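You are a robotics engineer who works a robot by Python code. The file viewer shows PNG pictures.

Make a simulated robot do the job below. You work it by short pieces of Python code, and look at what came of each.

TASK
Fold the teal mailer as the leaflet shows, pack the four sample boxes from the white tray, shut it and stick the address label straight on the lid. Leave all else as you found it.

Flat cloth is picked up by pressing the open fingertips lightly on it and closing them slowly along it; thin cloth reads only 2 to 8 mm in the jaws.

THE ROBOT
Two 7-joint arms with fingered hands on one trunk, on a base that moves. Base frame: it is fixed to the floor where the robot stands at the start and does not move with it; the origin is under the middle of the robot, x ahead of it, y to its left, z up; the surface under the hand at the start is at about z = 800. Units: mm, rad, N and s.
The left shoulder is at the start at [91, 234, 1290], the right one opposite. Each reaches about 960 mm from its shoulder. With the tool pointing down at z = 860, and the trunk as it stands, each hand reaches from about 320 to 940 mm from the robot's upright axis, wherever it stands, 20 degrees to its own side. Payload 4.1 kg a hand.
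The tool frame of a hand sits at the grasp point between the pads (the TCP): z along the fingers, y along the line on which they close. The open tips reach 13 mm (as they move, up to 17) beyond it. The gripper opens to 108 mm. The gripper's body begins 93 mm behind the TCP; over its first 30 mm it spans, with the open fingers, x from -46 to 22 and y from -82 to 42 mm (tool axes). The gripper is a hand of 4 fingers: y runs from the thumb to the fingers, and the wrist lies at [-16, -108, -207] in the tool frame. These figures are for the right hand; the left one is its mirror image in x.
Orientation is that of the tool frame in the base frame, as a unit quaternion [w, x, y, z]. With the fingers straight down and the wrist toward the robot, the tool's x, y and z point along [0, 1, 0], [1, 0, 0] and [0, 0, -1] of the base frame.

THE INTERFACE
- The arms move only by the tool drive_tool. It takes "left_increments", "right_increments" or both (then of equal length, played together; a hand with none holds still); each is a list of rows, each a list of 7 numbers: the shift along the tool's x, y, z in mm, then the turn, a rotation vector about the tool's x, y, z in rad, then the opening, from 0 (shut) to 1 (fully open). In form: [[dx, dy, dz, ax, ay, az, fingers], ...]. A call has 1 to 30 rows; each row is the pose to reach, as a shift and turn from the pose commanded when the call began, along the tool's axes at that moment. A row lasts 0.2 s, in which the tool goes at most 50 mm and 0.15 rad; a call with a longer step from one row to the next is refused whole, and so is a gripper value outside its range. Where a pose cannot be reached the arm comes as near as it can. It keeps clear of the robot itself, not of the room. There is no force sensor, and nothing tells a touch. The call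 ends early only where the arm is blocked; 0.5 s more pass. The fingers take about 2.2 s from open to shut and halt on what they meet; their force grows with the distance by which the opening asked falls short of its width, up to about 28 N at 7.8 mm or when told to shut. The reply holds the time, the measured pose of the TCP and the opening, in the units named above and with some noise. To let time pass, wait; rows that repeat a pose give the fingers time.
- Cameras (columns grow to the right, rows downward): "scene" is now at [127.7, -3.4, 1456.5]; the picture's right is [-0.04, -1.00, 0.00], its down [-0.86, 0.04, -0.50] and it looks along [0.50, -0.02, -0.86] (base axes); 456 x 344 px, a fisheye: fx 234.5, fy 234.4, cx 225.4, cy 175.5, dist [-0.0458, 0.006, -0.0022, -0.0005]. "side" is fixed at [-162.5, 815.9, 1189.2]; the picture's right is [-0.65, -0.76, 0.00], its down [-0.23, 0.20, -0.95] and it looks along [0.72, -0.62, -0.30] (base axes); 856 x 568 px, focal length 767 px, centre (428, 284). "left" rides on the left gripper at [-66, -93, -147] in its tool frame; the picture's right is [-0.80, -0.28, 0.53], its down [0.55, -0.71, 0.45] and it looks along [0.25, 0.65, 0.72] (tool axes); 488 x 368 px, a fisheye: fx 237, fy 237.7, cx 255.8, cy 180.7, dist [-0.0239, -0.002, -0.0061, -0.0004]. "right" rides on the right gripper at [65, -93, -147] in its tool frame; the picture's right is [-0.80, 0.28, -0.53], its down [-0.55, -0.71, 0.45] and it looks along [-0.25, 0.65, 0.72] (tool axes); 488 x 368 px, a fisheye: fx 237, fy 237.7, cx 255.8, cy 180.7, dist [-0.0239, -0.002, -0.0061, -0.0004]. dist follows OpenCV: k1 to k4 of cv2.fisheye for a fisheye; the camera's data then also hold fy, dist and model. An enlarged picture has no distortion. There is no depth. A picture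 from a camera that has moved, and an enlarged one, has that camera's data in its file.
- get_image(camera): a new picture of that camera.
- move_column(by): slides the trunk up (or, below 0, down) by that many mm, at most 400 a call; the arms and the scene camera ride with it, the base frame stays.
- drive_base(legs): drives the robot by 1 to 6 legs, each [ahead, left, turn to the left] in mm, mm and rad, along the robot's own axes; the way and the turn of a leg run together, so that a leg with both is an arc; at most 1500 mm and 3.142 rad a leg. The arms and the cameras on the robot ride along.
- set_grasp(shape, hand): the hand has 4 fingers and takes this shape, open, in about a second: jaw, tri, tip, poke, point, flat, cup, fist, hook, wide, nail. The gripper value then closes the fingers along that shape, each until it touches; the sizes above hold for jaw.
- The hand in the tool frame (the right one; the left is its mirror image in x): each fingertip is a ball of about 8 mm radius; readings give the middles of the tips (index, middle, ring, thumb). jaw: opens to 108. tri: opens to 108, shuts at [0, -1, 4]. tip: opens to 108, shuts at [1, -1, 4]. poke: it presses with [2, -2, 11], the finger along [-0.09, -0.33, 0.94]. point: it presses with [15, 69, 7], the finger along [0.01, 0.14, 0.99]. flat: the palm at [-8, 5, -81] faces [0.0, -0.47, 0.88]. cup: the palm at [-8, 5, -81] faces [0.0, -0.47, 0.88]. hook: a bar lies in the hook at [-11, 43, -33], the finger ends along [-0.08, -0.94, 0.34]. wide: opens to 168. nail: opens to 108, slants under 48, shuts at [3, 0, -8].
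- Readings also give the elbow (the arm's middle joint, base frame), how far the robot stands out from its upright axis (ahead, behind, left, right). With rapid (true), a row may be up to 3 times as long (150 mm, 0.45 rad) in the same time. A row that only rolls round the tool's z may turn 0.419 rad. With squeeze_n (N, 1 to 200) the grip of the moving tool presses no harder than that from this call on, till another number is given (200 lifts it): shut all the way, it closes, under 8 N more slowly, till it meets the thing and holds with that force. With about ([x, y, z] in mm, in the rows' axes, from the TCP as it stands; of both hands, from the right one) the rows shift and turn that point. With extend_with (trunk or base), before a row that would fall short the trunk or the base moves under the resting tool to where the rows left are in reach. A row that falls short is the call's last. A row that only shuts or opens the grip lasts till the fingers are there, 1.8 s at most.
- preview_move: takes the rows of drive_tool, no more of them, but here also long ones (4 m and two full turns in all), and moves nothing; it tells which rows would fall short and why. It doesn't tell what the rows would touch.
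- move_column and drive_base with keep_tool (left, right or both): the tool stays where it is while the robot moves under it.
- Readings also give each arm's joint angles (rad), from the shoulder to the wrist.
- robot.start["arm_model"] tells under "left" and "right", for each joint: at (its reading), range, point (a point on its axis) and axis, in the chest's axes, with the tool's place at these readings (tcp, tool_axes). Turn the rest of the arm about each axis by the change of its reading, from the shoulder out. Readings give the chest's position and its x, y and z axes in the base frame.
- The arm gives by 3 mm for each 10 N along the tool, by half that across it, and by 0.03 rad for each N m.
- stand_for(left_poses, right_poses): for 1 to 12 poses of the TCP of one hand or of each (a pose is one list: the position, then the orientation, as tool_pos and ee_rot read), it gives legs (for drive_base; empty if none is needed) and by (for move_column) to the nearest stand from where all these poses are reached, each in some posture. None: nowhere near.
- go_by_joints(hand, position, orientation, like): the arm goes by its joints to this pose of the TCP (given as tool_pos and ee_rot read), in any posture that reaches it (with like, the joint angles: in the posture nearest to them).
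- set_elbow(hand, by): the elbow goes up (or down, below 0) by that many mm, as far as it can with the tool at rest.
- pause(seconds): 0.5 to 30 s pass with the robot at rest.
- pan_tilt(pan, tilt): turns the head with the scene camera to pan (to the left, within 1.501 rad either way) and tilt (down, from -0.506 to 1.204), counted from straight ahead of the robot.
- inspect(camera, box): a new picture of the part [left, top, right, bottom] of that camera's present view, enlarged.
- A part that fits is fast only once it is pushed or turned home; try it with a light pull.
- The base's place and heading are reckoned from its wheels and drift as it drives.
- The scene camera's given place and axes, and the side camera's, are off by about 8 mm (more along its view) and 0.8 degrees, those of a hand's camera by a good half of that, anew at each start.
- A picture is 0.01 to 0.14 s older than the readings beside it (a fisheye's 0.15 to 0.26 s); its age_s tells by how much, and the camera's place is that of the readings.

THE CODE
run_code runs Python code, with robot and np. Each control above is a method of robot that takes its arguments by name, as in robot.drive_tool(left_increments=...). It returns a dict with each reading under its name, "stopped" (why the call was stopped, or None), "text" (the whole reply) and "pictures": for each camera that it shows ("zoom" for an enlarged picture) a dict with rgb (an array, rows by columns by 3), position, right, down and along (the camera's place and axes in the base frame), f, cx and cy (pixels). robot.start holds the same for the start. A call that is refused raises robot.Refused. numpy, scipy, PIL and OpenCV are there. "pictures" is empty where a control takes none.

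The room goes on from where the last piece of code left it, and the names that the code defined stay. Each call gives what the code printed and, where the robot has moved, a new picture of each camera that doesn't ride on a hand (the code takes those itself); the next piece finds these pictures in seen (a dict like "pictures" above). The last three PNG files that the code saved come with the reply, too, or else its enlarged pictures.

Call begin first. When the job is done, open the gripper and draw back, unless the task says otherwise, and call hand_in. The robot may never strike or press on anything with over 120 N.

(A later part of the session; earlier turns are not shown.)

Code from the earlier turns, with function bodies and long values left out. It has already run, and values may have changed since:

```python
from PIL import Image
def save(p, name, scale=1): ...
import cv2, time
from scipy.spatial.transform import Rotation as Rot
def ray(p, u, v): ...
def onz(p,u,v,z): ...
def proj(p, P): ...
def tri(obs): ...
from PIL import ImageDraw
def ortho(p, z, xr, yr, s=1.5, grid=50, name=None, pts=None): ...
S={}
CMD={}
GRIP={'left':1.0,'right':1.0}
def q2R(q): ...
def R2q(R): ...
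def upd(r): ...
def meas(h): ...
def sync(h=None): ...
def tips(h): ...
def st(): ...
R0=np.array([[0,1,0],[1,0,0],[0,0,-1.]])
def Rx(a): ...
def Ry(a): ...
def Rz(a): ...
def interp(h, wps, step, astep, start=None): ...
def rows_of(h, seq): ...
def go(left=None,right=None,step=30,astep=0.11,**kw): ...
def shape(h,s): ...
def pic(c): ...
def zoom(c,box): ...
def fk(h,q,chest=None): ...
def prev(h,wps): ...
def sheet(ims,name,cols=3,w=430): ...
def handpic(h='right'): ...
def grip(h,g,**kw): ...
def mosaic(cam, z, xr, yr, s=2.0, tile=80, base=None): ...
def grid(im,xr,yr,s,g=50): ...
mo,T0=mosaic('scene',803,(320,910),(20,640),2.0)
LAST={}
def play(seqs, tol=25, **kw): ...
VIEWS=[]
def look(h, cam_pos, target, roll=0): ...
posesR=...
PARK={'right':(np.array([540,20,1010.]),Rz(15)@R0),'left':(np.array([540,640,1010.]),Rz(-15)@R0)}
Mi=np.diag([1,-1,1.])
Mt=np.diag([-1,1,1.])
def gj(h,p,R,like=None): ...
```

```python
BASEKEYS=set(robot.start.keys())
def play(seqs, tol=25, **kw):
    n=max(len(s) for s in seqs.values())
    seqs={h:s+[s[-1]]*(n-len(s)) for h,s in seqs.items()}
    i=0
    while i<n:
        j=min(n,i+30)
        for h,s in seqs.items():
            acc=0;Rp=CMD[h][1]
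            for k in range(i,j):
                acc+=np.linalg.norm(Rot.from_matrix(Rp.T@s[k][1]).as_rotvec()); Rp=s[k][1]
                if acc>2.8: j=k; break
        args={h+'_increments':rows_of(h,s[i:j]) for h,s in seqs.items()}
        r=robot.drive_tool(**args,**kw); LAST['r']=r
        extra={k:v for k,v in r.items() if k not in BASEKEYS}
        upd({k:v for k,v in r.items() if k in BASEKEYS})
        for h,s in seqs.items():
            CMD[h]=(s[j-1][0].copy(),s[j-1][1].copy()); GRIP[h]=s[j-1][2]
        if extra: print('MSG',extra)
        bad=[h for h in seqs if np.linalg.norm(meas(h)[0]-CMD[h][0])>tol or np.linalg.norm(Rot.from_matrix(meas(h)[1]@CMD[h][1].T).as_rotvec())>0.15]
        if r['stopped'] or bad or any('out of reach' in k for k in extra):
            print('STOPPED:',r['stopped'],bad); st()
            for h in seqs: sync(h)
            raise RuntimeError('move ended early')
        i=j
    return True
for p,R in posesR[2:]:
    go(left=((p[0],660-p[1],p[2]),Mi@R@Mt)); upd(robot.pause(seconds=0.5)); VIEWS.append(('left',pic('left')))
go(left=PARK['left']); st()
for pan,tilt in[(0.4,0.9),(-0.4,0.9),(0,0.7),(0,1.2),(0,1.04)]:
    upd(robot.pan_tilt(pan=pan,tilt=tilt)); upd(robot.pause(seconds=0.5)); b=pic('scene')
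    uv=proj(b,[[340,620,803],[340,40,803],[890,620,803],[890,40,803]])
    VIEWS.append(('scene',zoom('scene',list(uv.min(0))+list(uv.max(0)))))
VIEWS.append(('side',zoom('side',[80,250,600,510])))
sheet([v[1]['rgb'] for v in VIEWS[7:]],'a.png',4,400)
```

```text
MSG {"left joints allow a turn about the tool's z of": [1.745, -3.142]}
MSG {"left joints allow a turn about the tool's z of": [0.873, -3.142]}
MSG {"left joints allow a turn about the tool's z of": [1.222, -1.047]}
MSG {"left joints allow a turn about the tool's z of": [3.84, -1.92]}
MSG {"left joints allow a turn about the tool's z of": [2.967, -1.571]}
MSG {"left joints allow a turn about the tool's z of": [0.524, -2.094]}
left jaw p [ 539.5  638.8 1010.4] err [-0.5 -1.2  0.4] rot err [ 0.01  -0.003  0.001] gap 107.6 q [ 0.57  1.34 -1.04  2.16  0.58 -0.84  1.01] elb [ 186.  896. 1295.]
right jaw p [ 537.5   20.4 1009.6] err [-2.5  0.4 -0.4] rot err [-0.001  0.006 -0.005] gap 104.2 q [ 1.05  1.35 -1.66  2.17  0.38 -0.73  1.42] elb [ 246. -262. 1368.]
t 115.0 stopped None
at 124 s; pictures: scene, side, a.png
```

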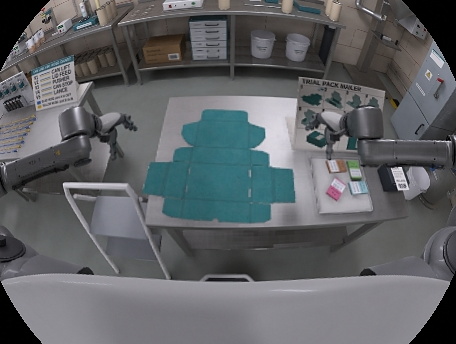

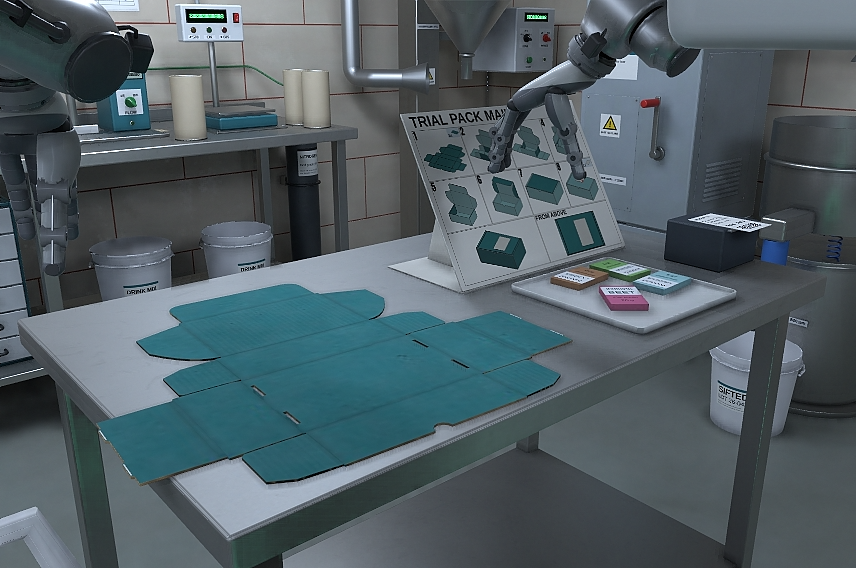

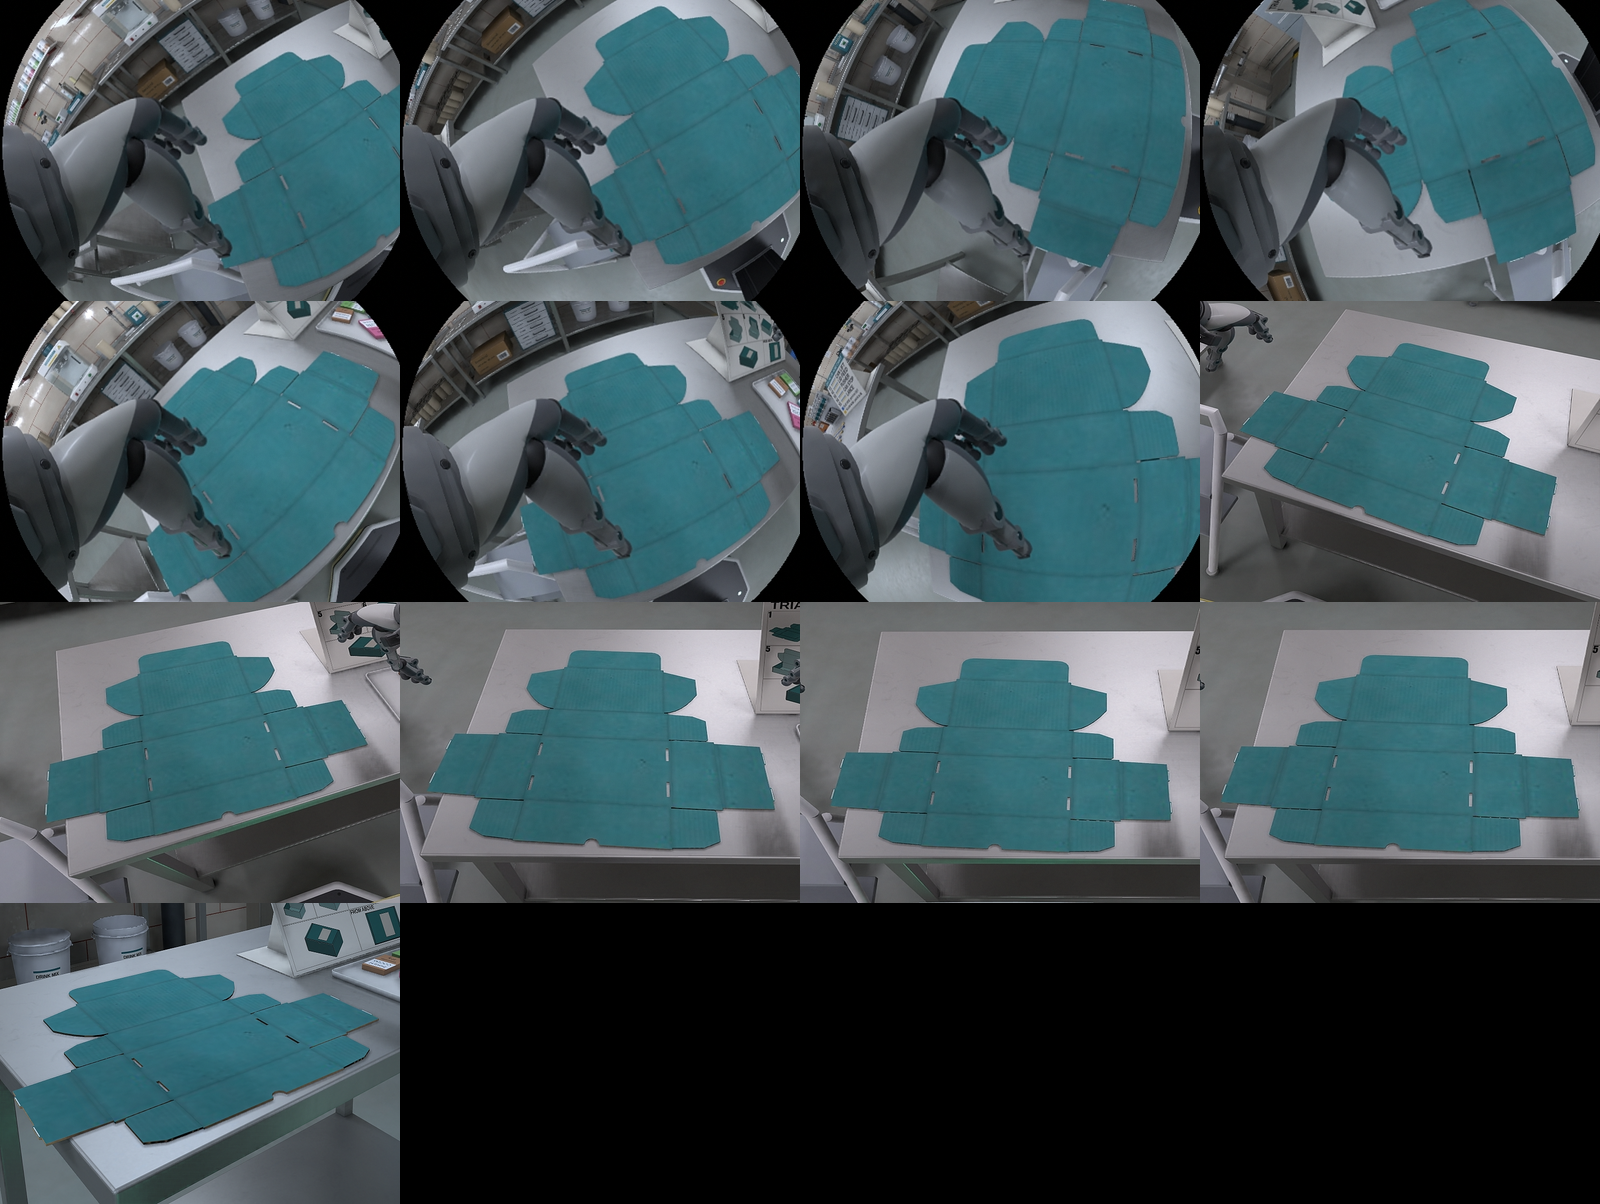

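```python
from scipy.optimize import least_squares
KP=[(470,60),(860,85),(440,195),(875,220),(301,239),(294,346),(1009,283),(1002,391),(400,482),(878,510),(259,508),(1013,555),(68,627),(48,905),(1189,698),(1169,980),(221,1050),(976,1100),(595,1098),(395,708),(384,868),(849,737),(838,897),(245,626),(1010,672),(228,938),(983,987)]
KPw=np.array([[910-v/2,640-u/2,803] for u,v in KP])
def teal(rgb):
    f=rgb.astype(np.float32); return (f[...,1]-f[...,0])
CAL={c:np.zeros(6) for c in('left','right','scene','side')}
def corr(p,x):
    q=dict(p); Rm=np.array([p['right'],p['down'],p['along']]).T
    U,_,Vt=np.linalg.svd(Rm); Rm=U@Vt
    q['position']=np.array(p['position'])+Rm@x[:3]
    Rn=Rm@Rot.from_rotvec(x[3:]).as_matrix(); q['right'],q['down'],q['along']=Rn.T
    return q
def patch(p,c,half,s=2.0):
    g=np.arange(half,-half-1e-6,-1/s); X,Y=np.meshgrid(c[0]+g,c[1]+g,indexing='ij')
    uv=proj(p,np.stack([X.ravel(),Y.ravel(),np.full(X.size,c[2])],1)).astype(np.float32)
    return cv2.remap(teal(p['rgb']),uv[:,0].reshape(X.shape),uv[:,1].reshape(X.shape),cv2.INTER_CUBIC,borderValue=0)
ref=cv2.GaussianBlur(teal(mo),(0,0),2.0)
def match(views,cal,KPc,srch=30):
    OBS=[]
    for vi,(c,p0) in enumerate(views):
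        p=corr(p0,cal[c]); H,W=p['rgb'].shape[:2]
        for k,(u,v) in enumerate(KP):
            hw=36 if k not in (0,1,5,7,19,20,21,22) else 44
            T=ref[max(v-hw,0):v+hw+1,u-hw:u+hw+1]
            if T.shape!=(2*hw+1,2*hw+1): continue
            uv=proj(p,KPc[k])[0]
            if not(15<uv[0]<W-15 and 15<uv[1]<H-15): continue
            I=cv2.GaussianBlur(patch(p,KPc[k],hw/2+srch),(0,0),1.0)
            m=cv2.matchTemplate(I,T,cv2.TM_CCOEFF_NORMED); j,i=np.unravel_index(m.argmax(),m.shape)
            thr=0.97 if k<19 or k>22 else 0.75
            if m[j,i]<thr or j in(0,m.shape[0]-1) or i in (0,m.shape[1]-1): continue
            dj=0.5*(m[j-1,i]-m[j+1,i])/(m[j-1,i]-2*m[j,i]+m[j+1,i]); di=0.5*(m[j,i-1]-m[j,i+1])/(m[j,i-1]-2*m[j,i]+m[j,i+1])
            P=KPc[k]+np.array([srch-(j+dj)/2,srch-(i+di)/2,0])
            OBS.append((vi,k,proj(p,P)[0]))
    return OBS
CN=['left','right','scene','side']
def ba(OBS,cal,KPc):
    def un(x):
        return {c:x[6*i:6*i+6]*np.array([1,1,1,.001,.001,.001]) for i,c in enumerate(CN)}, np.c_[x[25:].reshape(-1,2),np.full(len(KP),x[24])]
    byv={}
    for vi,k,uv in OBS: byv.setdefault(vi,[]).append((k,uv))
    def res(x):
        cal,P=un(x); out=[]
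        for vi,L in byv.items():
            c,p=VIEWS[vi]; pc=corr(p,cal[c]); ks=[k for k,_ in L]; uv=np.array([u for _,u in L])
            d=np.linalg.norm(P[ks]-pc['position'],axis=1)[:,None]
            out.append(((proj(pc,P[ks])-uv)*d/p['f']/0.7).ravel())
        for i,c in enumerate(CN):
            sg=np.array([3,3,4,5,5,5.]) if i<2 else np.array([6,6,10,10,10,10.])
            out.append(x[6*i:6*i+6]/sg)
        out.append((P[:,:2]-KPw[:,:2]).ravel()/50)
        return np.concatenate(out)
    x0=np.r_[np.concatenate([cal[c]*np.array([1,1,1,1e3,1e3,1e3]) for c in CN]),KPc[0,2],KPc[:,:2].ravel()]
    s=least_squares(res,x0,loss='soft_l1'); r=res(s.x)
    print('rms',np.sqrt(np.mean(r**2)),'med',np.median(abs(r)),len(OBS))
    return un(s.x)
KPc=KPw.copy()
for it,sr in enumerate([30,8,5]):
    OBS=match(VIEWS,CAL,KPc,sr); CAL,KPc=ba(OBS,CAL,KPc)
print([sum(o[0]==i for o in OBS) for i in range(len(VIEWS))])
for c in CN: print(c,CAL[c])
print(KPc[0,2]); print((KPc-KPw)[:,:2].round(1).T)
```

```text
rms 1.2900289595413639 med 0.3697872328345836 403
rms 0.9112467777557316 med 0.36962186581090317 413
rms 0.9178930556854232 med 0.37252128793233674 413
[20, 20, 19, 18, 14, 18, 14, 22, 20, 20, 17, 15, 19, 17, 27, 27, 27, 27, 27, 25]
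left [-0.285  0.148 -4.514 -0.003  0.012 -0.009]
right [-0.403  2.139  6.803 -0.001  0.002 -0.001]
scene [ 2.269  2.862 -0.098  0.005 -0.011 -0.003]
side [ 2.809  4.113 -4.231 -0.006 -0.     0.002]
802.2827284916181
[[ 5.6  4.9  4.6  4.4  4.6  5.   4.2  3.8  3.2  3.3  3.   3.4  2.1  0.1  3.2  2.8  0.5  2.1  1.   2.2  1.1  2.5  2.1  2.2  3.   0.6  2.4]
 [10.6 10.  10.3  9.6 10.8 10.4  9.2  9.1  9.   8.7  9.4  8.1  9.9  8.3  7.6  6.5  6.7  5.8  5.7  8.4  7.3  7.   6.3  9.   7.8  7.2  6.3]]
at 124 s; pictures: none, as the robot has not moved
```

```python
def pic(c):
    r=upd(robot.get_image(camera=c)); p=corr(r['pictures'][c],CAL[c]); p['cam']=c; return p
def zoom(c,box):
    r=robot.inspect(camera=c,box=[int(round(b)) for b in box]); p=corr(r['pictures']['zoom'],CAL[c]); p['cam']=c; return p
T0c=[corr(t,CAL['scene']) for t in T0]
def mos2(T,org,yaw,z,ur,vr,s):
    us=np.arange(ur[1],ur[0],-1/s); vs=np.arange(vr[1],vr[0],-1/s); U,V=np.meshgrid(us,vs,indexing='ij')
    P=np.stack([U.ravel(),V.ravel(),np.zeros(U.size)],1)@Rz(yaw).T+np.array([org[0],org[1],z])
    out=np.zeros(U.shape+(3,),np.uint8); best=np.full(U.shape,-1e9)
    for zp in T:
        w=proj(zp,P).astype(np.float32); hh,ww=zp['rgb'].shape[:2]
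        m=np.minimum(np.minimum(w[:,0],ww-w[:,0]),np.minimum(w[:,1],hh-w[:,1])).reshape(U.shape)
        im=cv2.remap(zp['rgb'],w[:,0].reshape(U.shape),w[:,1].reshape(U.shape),cv2.INTER_CUBIC)
        k=(m>best)&(m>0); out[k]=im[k]; best[k]=m[k]
    return out
sl=KPc[19:23]; org=sl.mean(0); d=(KPc[[4,5,10,12,13,16]]-KPc[[6,7,11,14,15,17]]).sum(0); yaw=np.degrees(np.arctan2(-d[0],d[1])); print(org,yaw)
a=mos2(T0c,org,yaw,802.3,(-165,165),(-290,10),4.0); grid(a,(-165,165),(-290,10),4.0,20).save('a.png')
a=mos2(T0c,org,yaw,802.3,(130,390),(-200,200),3.0); grid(a,(130,390),(-200,200),3.0,20).save('b.png')
a=mos2(T0c,org,yaw,802.3,(-165,165),(-10,290),4.0); grid(a,(-165,165),(-10,290),4.0,20).save('c.png')
```

```text
[510.723 339.008 802.283] -3.569865570996459
at 124 s; pictures: a.png, b.png, c.png
```

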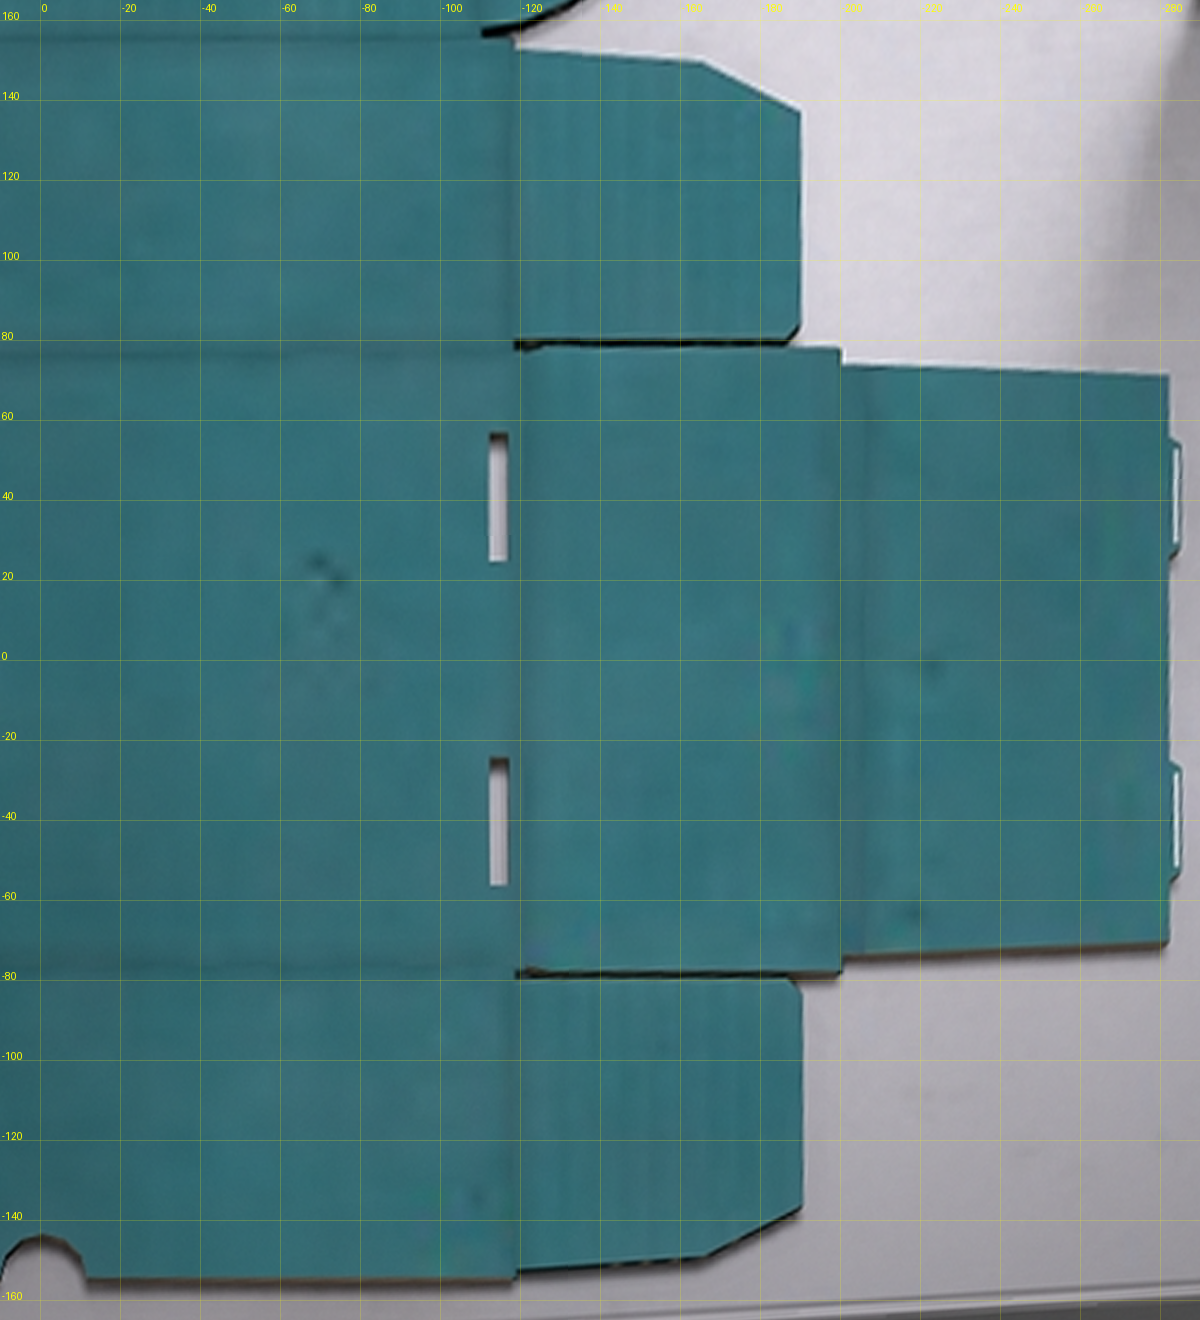

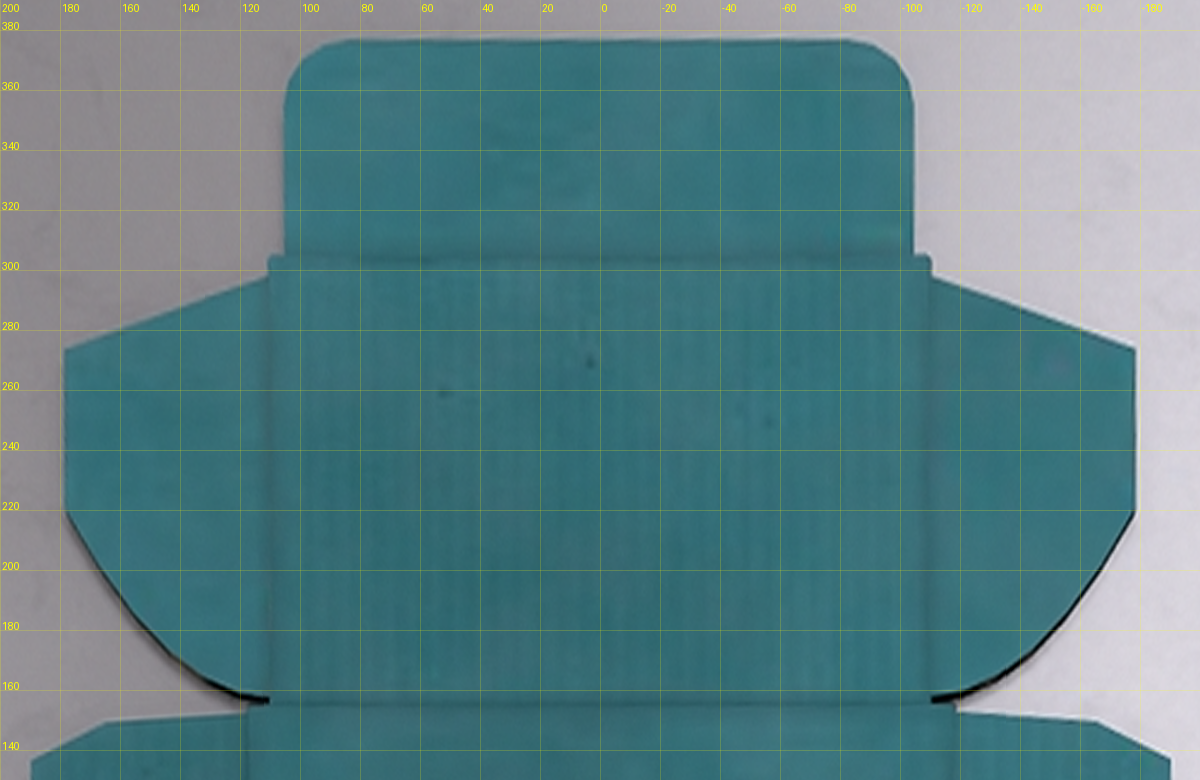

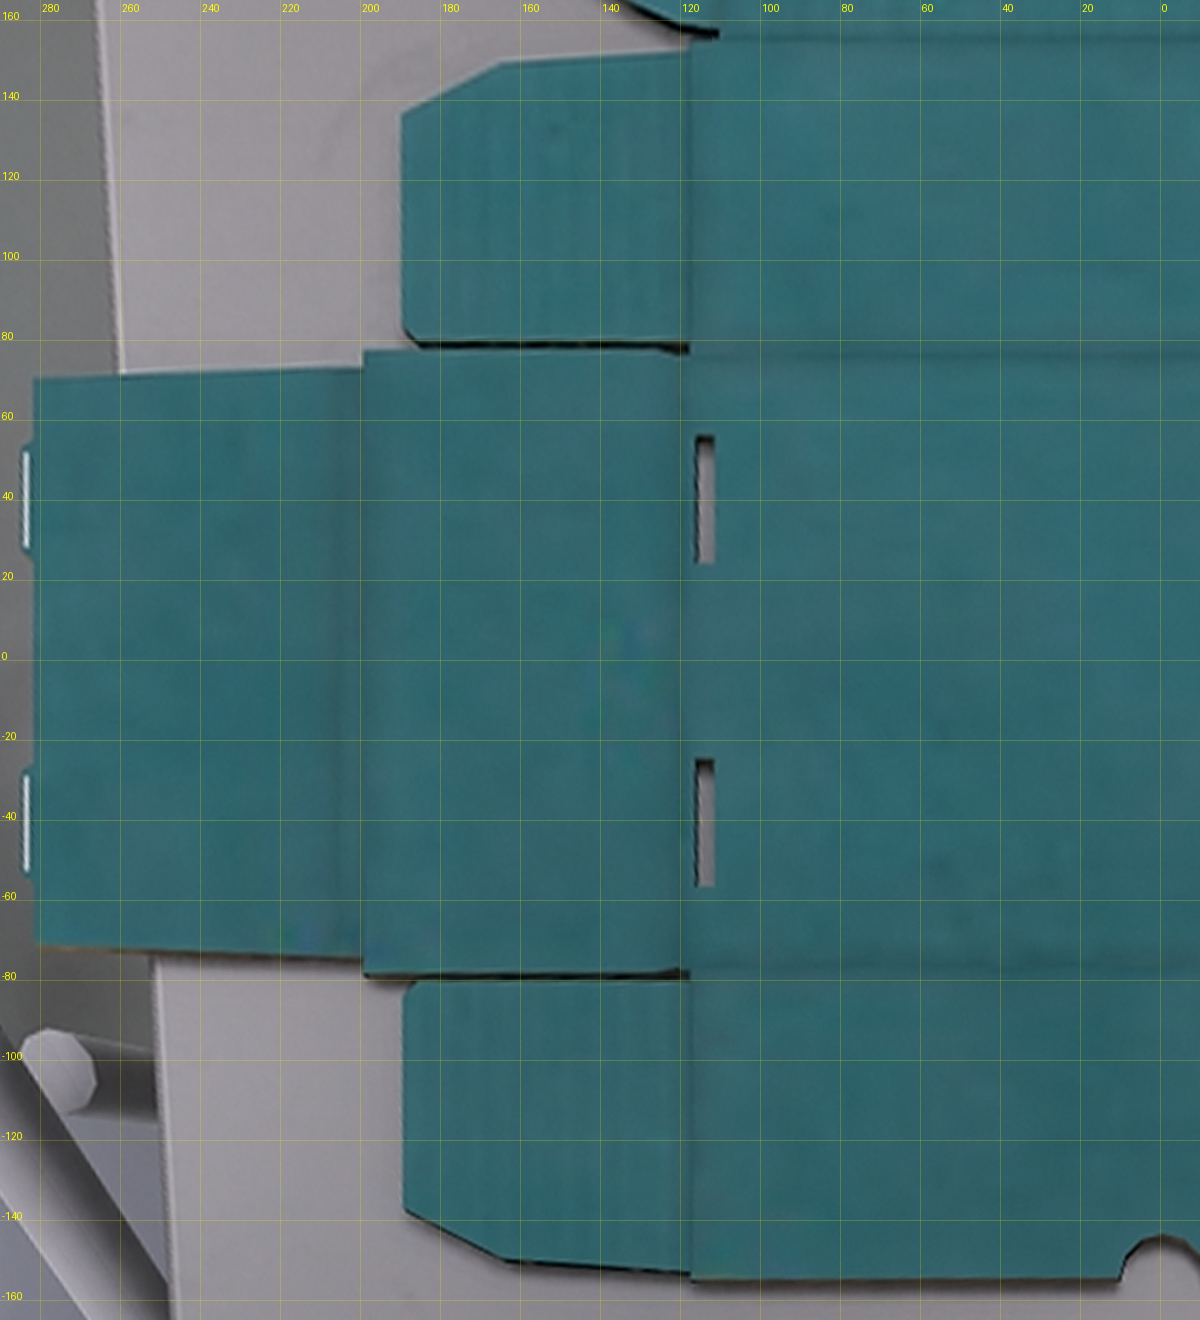

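```python
ZT=802.3
BOX=dict(x=org[0],y=org[1],yaw=yaw)
ANG={k:0. for k in['F','B','eFL','eFR','eBL','eBR','sL','sR','bL','bR','iL','iR','lid','dL','dR','tuck']}
def panels_def():
    P={}
    P['base']=(None,None,None,[(-76.5,-121),(76.5,-121),(76.5,121),(-76.5,121)])
    P['F']=('base',(-76.5,0),(0,1,0),[(-76.5,-118),(-154.5,-118),(-154.5,-10),(-144.5,0),(-154.5,10),(-154.5,118),(-76.5,118)])
    P['B']=('base',(76.5,0),(0,-1,0),[(76.5,-118),(155.5,-118),(155.5,118),(76.5,118)])
    P['lid']=('B',(155.5,0),(0,-1,0),[(155.5,-110),(304.5,-110),(304.5,110),(155.5,110)])
    P['tuck']=('lid',(304.5,0),(0,-1,0),[(304.5,-105),(355,-105),(370.5,-98.5),(377,-83),(377,83),(370.5,98.5),(355,105),(304.5,105)])
    for n,s in(('L',1),('R',-1)):
        ax=(s,0,0)
        for w,t in(('F',-1),('B',1)):
            P['e'+w+n]=(w,(0,118*s),ax,[(t*u,s*v) for u,v in[(80,118),(80,186),(84,190),(137,190),(149.5,165),(152.5,118)]])
        P['s'+n]=('base',(0,121*s),ax,[(u,s*v) for u,v in[(-78,121),(-78,199.5),(78,199.5),(78,121)]])
        P['b'+n]=('s'+n,(0,199.5*s),ax,[(u,s*v) for u,v in[(-74,199.5),(-74,206),(74,206),(74,199.5)]])
        P['i'+n]=('b'+n,(0,206*s),ax,[(u,s*v) for u,v in[(-74,206),(-71,282),(-54,282),(-53,285),(-27,285),(-26,282),(26,282),(27,285),(53,285),(54,282),(71,282),(74,206)]])
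        P['d'+n]=('lid',(0,110*s),ax,[(u,s*v) for u,v in[(158,110),(160,122),(172,143),(192,161),(219,178.5),(274,178.5),(298,110)]])
    return P
PAN=panels_def()
def frames(ang=None,box=None):
    ang=ang or ANG; box=box or BOX; T={}
    T0_=np.eye(4); T0_[:3,:3]=Rz(box['yaw']); T0_[:3,3]=[box['x'],box['y'],ZT-1.5]; T['base']=T0_
    for k,(par,c,ax,poly) in PAN.items():
        if par is None: continue
        Rr=Rot.from_rotvec(np.array(ax,float)*np.radians(ang[k])).as_matrix(); c=np.array([c[0],c[1],0.])
        Ti=np.eye(4); Ti[:3,:3]=Rr; Ti[:3,3]=c-Rr@c; T[k]=T[par]@Ti
    return T
def W(k,u,v,w=0,ang=None,box=None,**kw):
    a=dict(ang or ANG); a.update(kw); return (frames(a,box)[k]@np.array([u,v,w,1.]))[:3]
def overlay(p,name=None,scale=1.5,ang=None,box=None,pts=None,only=None):
    im=Image.fromarray(p['rgb']); im=im.resize((int(im.width*scale),int(im.height*scale)),Image.LANCZOS); d=ImageDraw.Draw(im,'RGBA')
    T=frames(ang,box)
    for k,(par,c,ax,poly) in PAN.items():
        if only and k not in only: continue
        pl_=np.array(poly+[poly[0]],float); q=np.concatenate([np.linspace(pl_[i],pl_[i+1],6) for i in range(len(poly))])
        Pw=(np.c_[q,np.zeros(len(q)),np.ones(len(q))]@T[k].T)[:,:3]
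        uv=(proj(p,Pw)+0.5)*scale; d.line([tuple(x) for x in uv],fill=(255,255,0,150),width=1)
    if pts is not None:
        for u,v in (proj(p,pts)+0.5)*scale: d.ellipse([u-3,v-3,u+3,v+3],outline=(255,0,0,255))
    if name: im.save(name)
    return im
def L(u,v,z): return np.array([BOX['x'],BOX['y'],0])+Rz(BOX['yaw'])@np.array([u,v,0.])+np.array([0,0,z])
def at(tip,R,loc): return (np.array(tip,float)-R@np.array(loc,float),R)
Rh=Rz(35)@Ry(-1)@R0
go(right=[(L(0,0,900),Rh),(L(0,0,822),Rh)]); 
for z in [819,817,815,814,813,812]:
    go(right=(L(0,0,z),Rh)); print(z,(meas('right')[0]-CMD['right'][0]).round(1),tips('right')[:,2].round(1),S['right_fingertips'])
overlay(zoom('side',[80,200,600,510]),'a.png',1.5,pts=tips('right'))
```

```text
MSG {"right joints allow a turn about the tool's z of": [2.269, -2.793]}
MSG {"right joints allow a turn about the tool's z of": [2.269, -2.618]}
819 [-0.7 -0.8 -0.1] [815.7 815.5 818.6 816.4] [[8.0, 61.4, 4.0], [-9.2, 60.7, 4.2], [-27.4, 61.6, 1.1], [-7.5, -60.8, 1.8]]
MSG {"right joints allow a turn about the tool's z of": [2.269, -2.618]}
817 [-1.6 -1.8 -0.6] [813.  812.9 816.1 814. ] [[8.0, 61.4, 4.0], [-9.2, 60.7, 4.2], [-27.4, 61.6, 1.1], [-7.5, -60.8, 1.8]]
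MSG {"right joints allow a turn about the tool's z of": [2.269, -2.618]}
815 [-1.1 -1.4  1.3] [812.9 812.8 816.  813.9] [[8.0, 61.4, 4.0], [-9.2, 60.7, 4.2], [-27.4, 61.6, 1.1], [-7.5, -60.8, 1.8]]
MSG {"right joints allow a turn about the tool's z of": [2.269, -2.618]}
814 [-1.  -1.4  1.8] [812.6 813.3 815.5 813.2] [[8.0, 61.4, 4.0], [-10.3, 61.0, 3.3], [-27.4, 61.6, 1.1], [-7.5, -60.8, 1.8]]
MSG {"right joints allow a turn about the tool's z of": [2.269, -2.618]}
813 [-1.6 -2.1  1.1] [811.1 810.7 814.1 811.3] [[8.0, 61.4, 4.0], [-10.3, 62.0, 4.5], [-27.4, 61.6, 1.1], [-7.5, -60.8, 1.8]]
MSG {"right joints allow a turn about the tool's z of": [2.269, -2.443]}
812 [-1.4 -1.8  2.2] [811.5 811.7 814.5 811.1] [[8.0, 61.4, 4.0], [-10.1, 60.9, 3.8], [-27.4, 61.6, 1.1], [-7.5, -60.8, 1.8]]
at 131 s; pictures: scene, side, a.png
```

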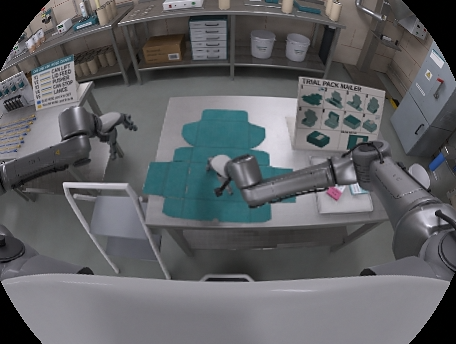

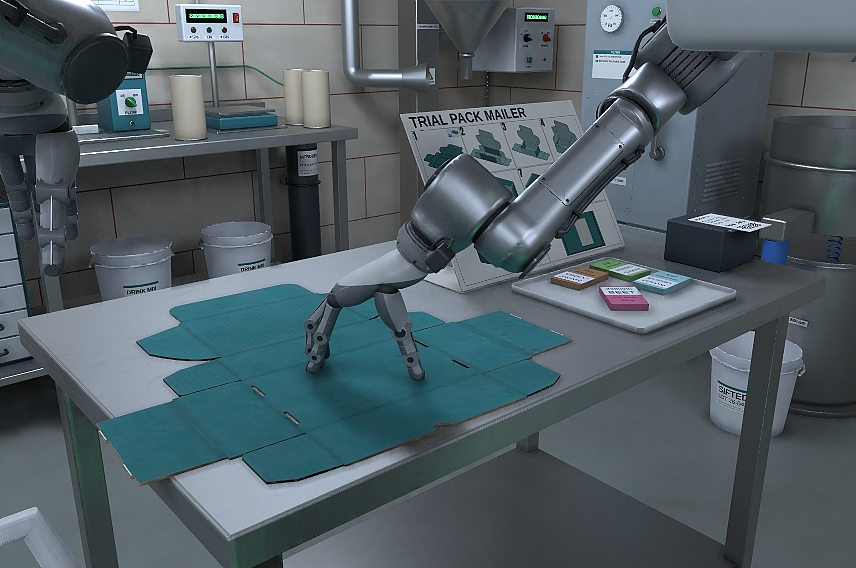

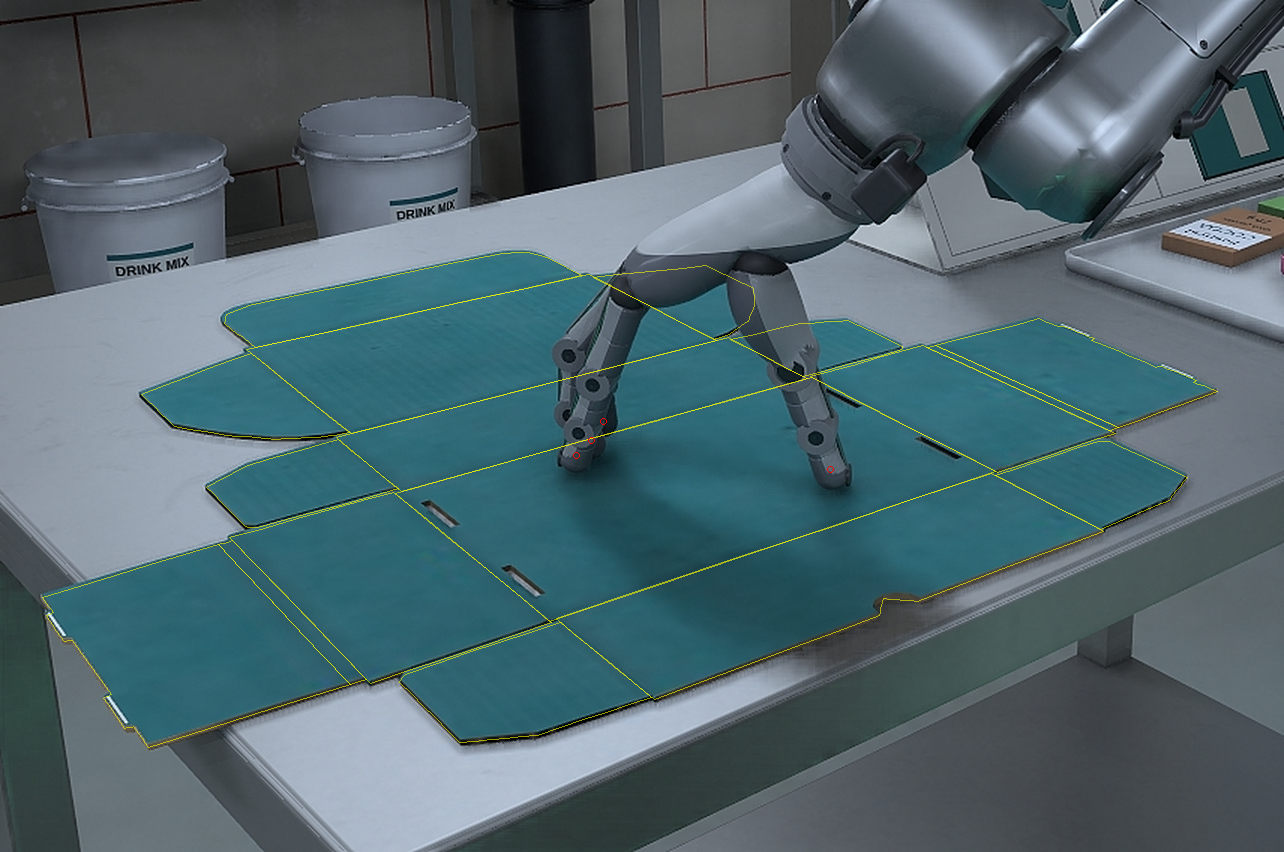

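```python
BASEKEYS|={"right joints allow a turn about the tool's z of","left joints allow a turn about the tool's z of"}
p,R=CMD['right']
go(right=(p+np.array([-50,0,-1]),Rz(3.57)@R),step=6); st()
BOX.update(x=BOX['x']-50,yaw=0)
overlay(zoom('side',[80,200,620,530]),'a.png',1.5,pts=tips('right'))
```

```text
left jaw p [ 539.8  638.5 1010.9] err [-0.2 -1.5  0.9] rot err [ 0.008 -0.001  0.001] gap 107.6 q [ 0.59  1.34 -1.07  2.16  0.57 -0.83  1.03] elb [ 187.  898. 1301.]
right jaw p [460.1 340.2 813.5] err [-0.6  1.2  2.5] rot err [ 0.002 -0.01  -0.   ] gap 104.0 q [ 0.86  0.52 -1.76  1.74  0.01 -0.86  1.44] elb [ 342.  -55. 1149.]
t 133.0 stopped None
at 133 s; pictures: scene, side, a.png
```

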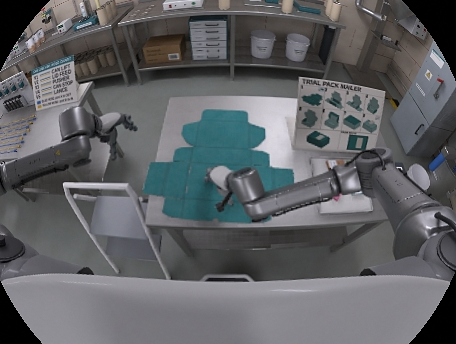

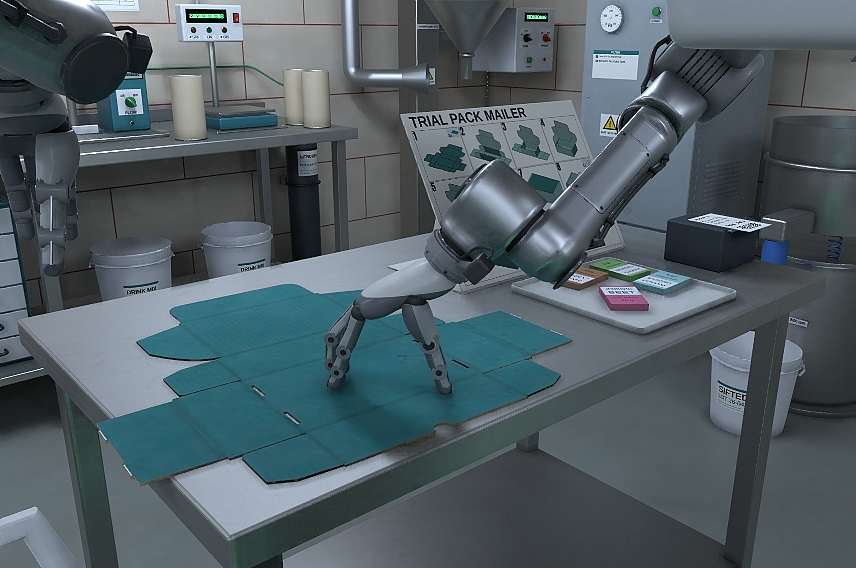

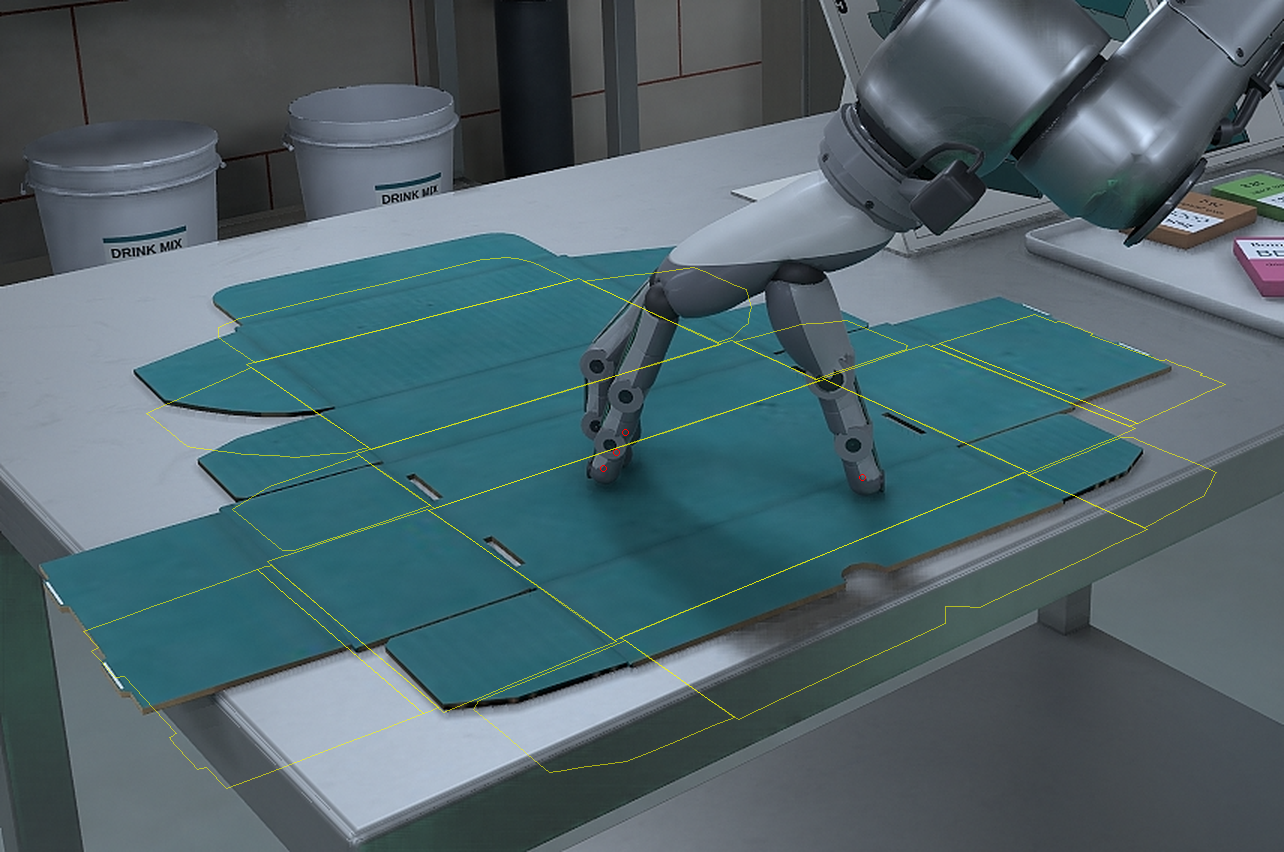

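```python
BOX.update(x=org[0],y=org[1],yaw=yaw)
p,R=CMD['right']; go(right=[(p+np.array([0,0,60]),R),((500,100,950),R)])
sc=zoom('scene',[50,80,330,290]); save(sc,'a.png',2.5)
ps=pic('side')
go(left=((520,620,960),Rz(10)@Ry(25)@R0)); upd(robot.pause(seconds=0.5)); pl=pic('left'); save(pl,'b.png',2)
ortho(sc,800,(280,1050),(-100,750),1.3,name='c.png')
```

```text
at 139 s; pictures: scene, side, a.png, b.png, c.png
```

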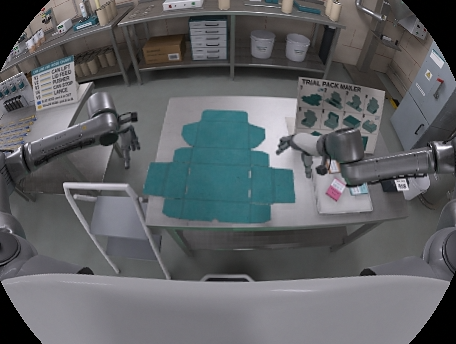

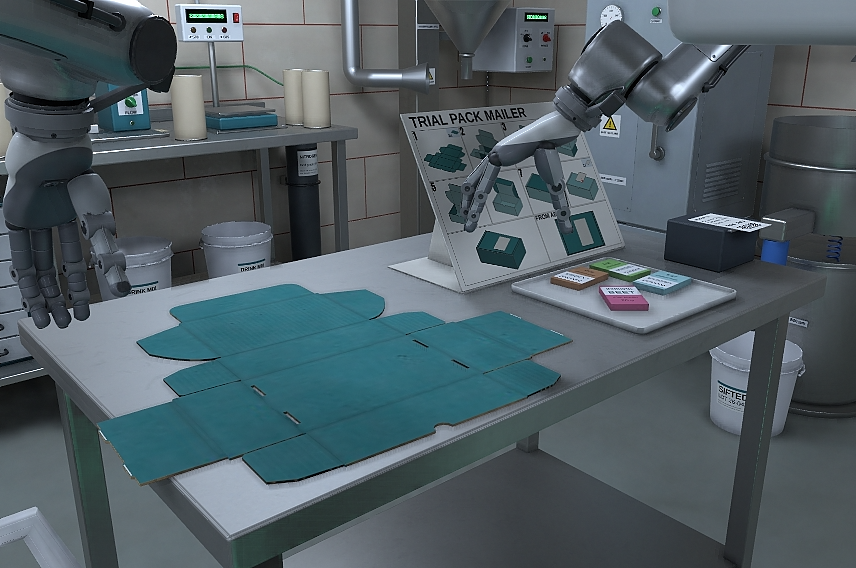

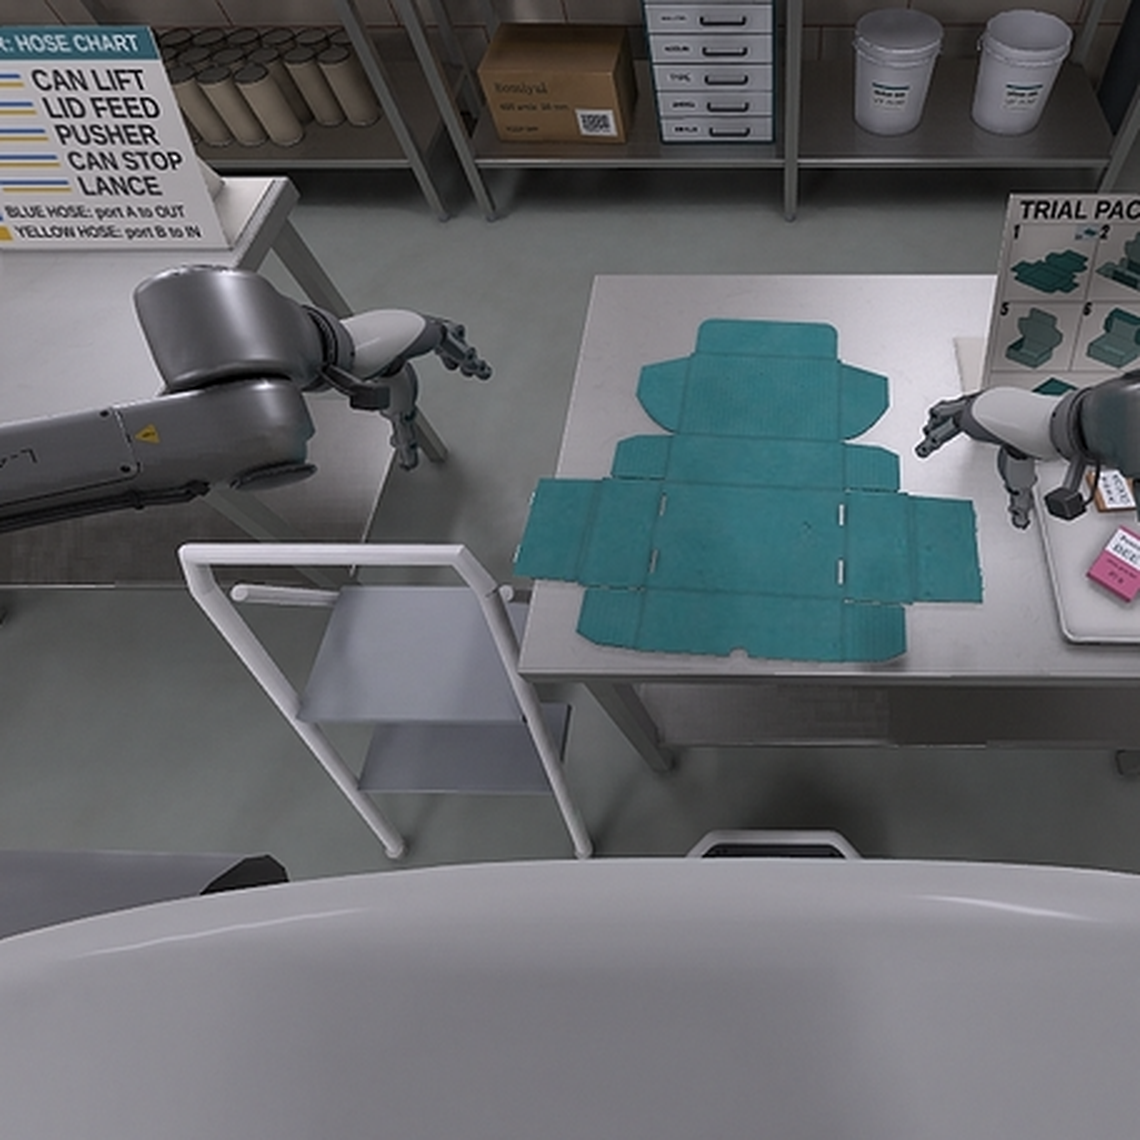

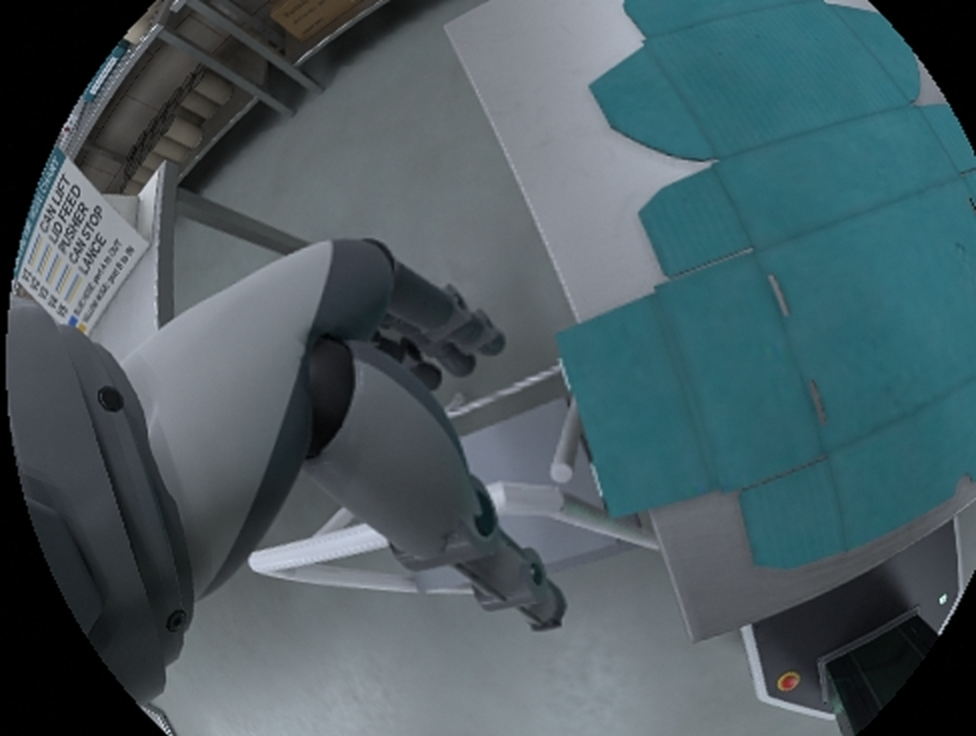

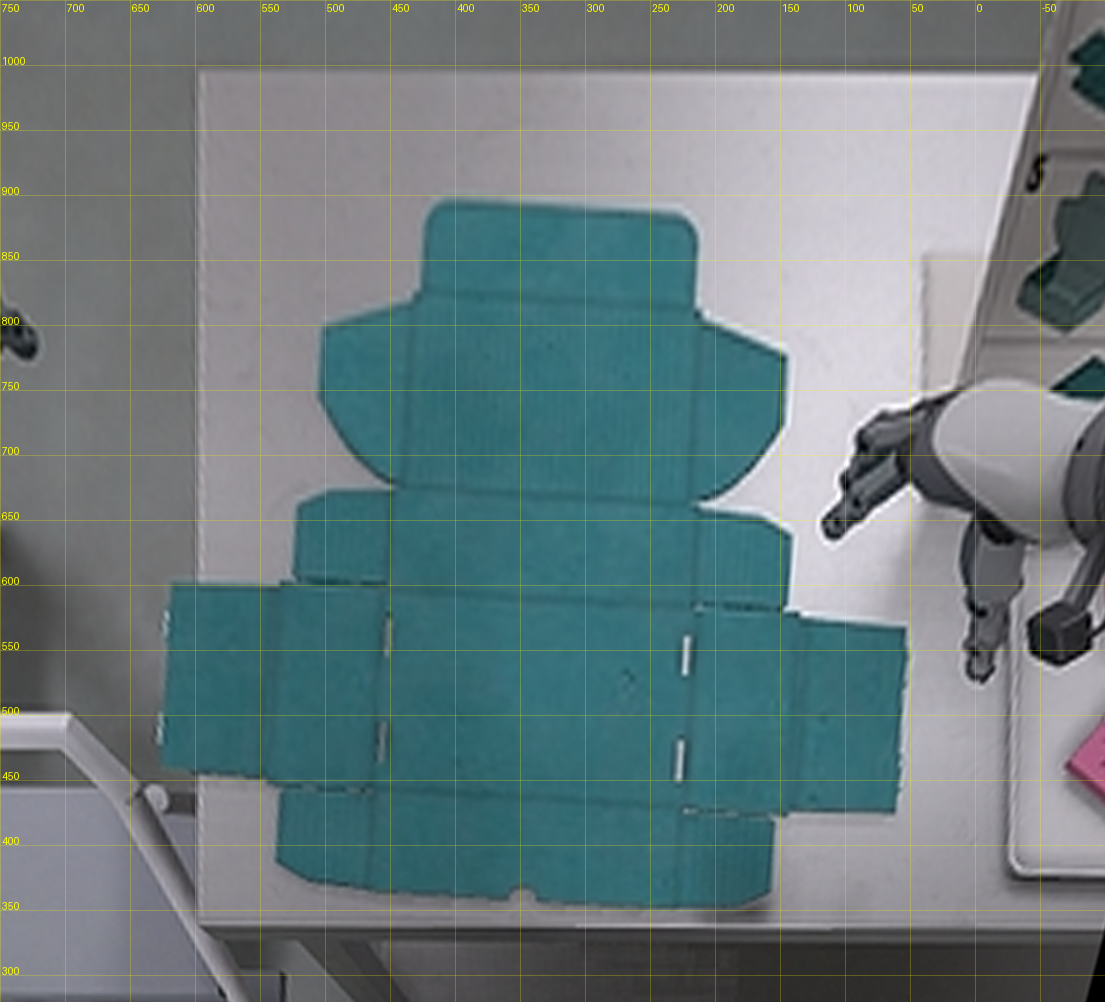

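```python
print('stool rail right',tri([(sc,460/2.5,553/2.5),(ps,27,518),(pl,500/2,495/2)]))
print('stool rail left',tri([(sc,190/2.5,553/2.5),(pl,255/2,562/2)]))
print('stool post',tri([(sc,505/2.5,593/2.5),(pl,562/2,472/2)]))
print('other table corner',tri([(sc,288/2.5,177/2.5),(pl,165/2,160/2)]))
print(onz(sc,250/2.5,245/2.5,800),onz(sc,288/2.5,177/2.5,800))
print('leaflet top left',tri([(sc,1010/2.5,194/2.5),(ps,400,114)]))
print('leaflet foot',onz(ps,463,294,800),onz(ps,388,266,800),onz(ps,625,247,800))
```

```text
stool rail right (array([500.644, 708.944, 780.295]), [2.403161108253604, 2.1559777990935807, 0.48005360878696895])
stool rail left (array([ 499.42 , 1052.72 ,  782.284]), [1.7857946058151326, 1.7857946058149887])
stool post (array([498.675, 688.965, 659.061]), [0.8357693185848815, 0.8357693185848296])
other table corner (array([1266.895, 1197.582,  792.223]), [1.2515591981749425, 1.2515591981752319])
[1069.785 1184.773  800.   ] [1256.422 1188.168  800.   ]
leaflet top left (array([ 811.2  ,   39.041, 1064.637]), [0.2511306453784337, 0.2511306453785657])
leaflet foot [658.944  39.171 800.   ] [856.077  34.83  800.   ] [ 660.561 -383.767  800.   ]
at 139 s; pictures: none, as the robot has not moved
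```

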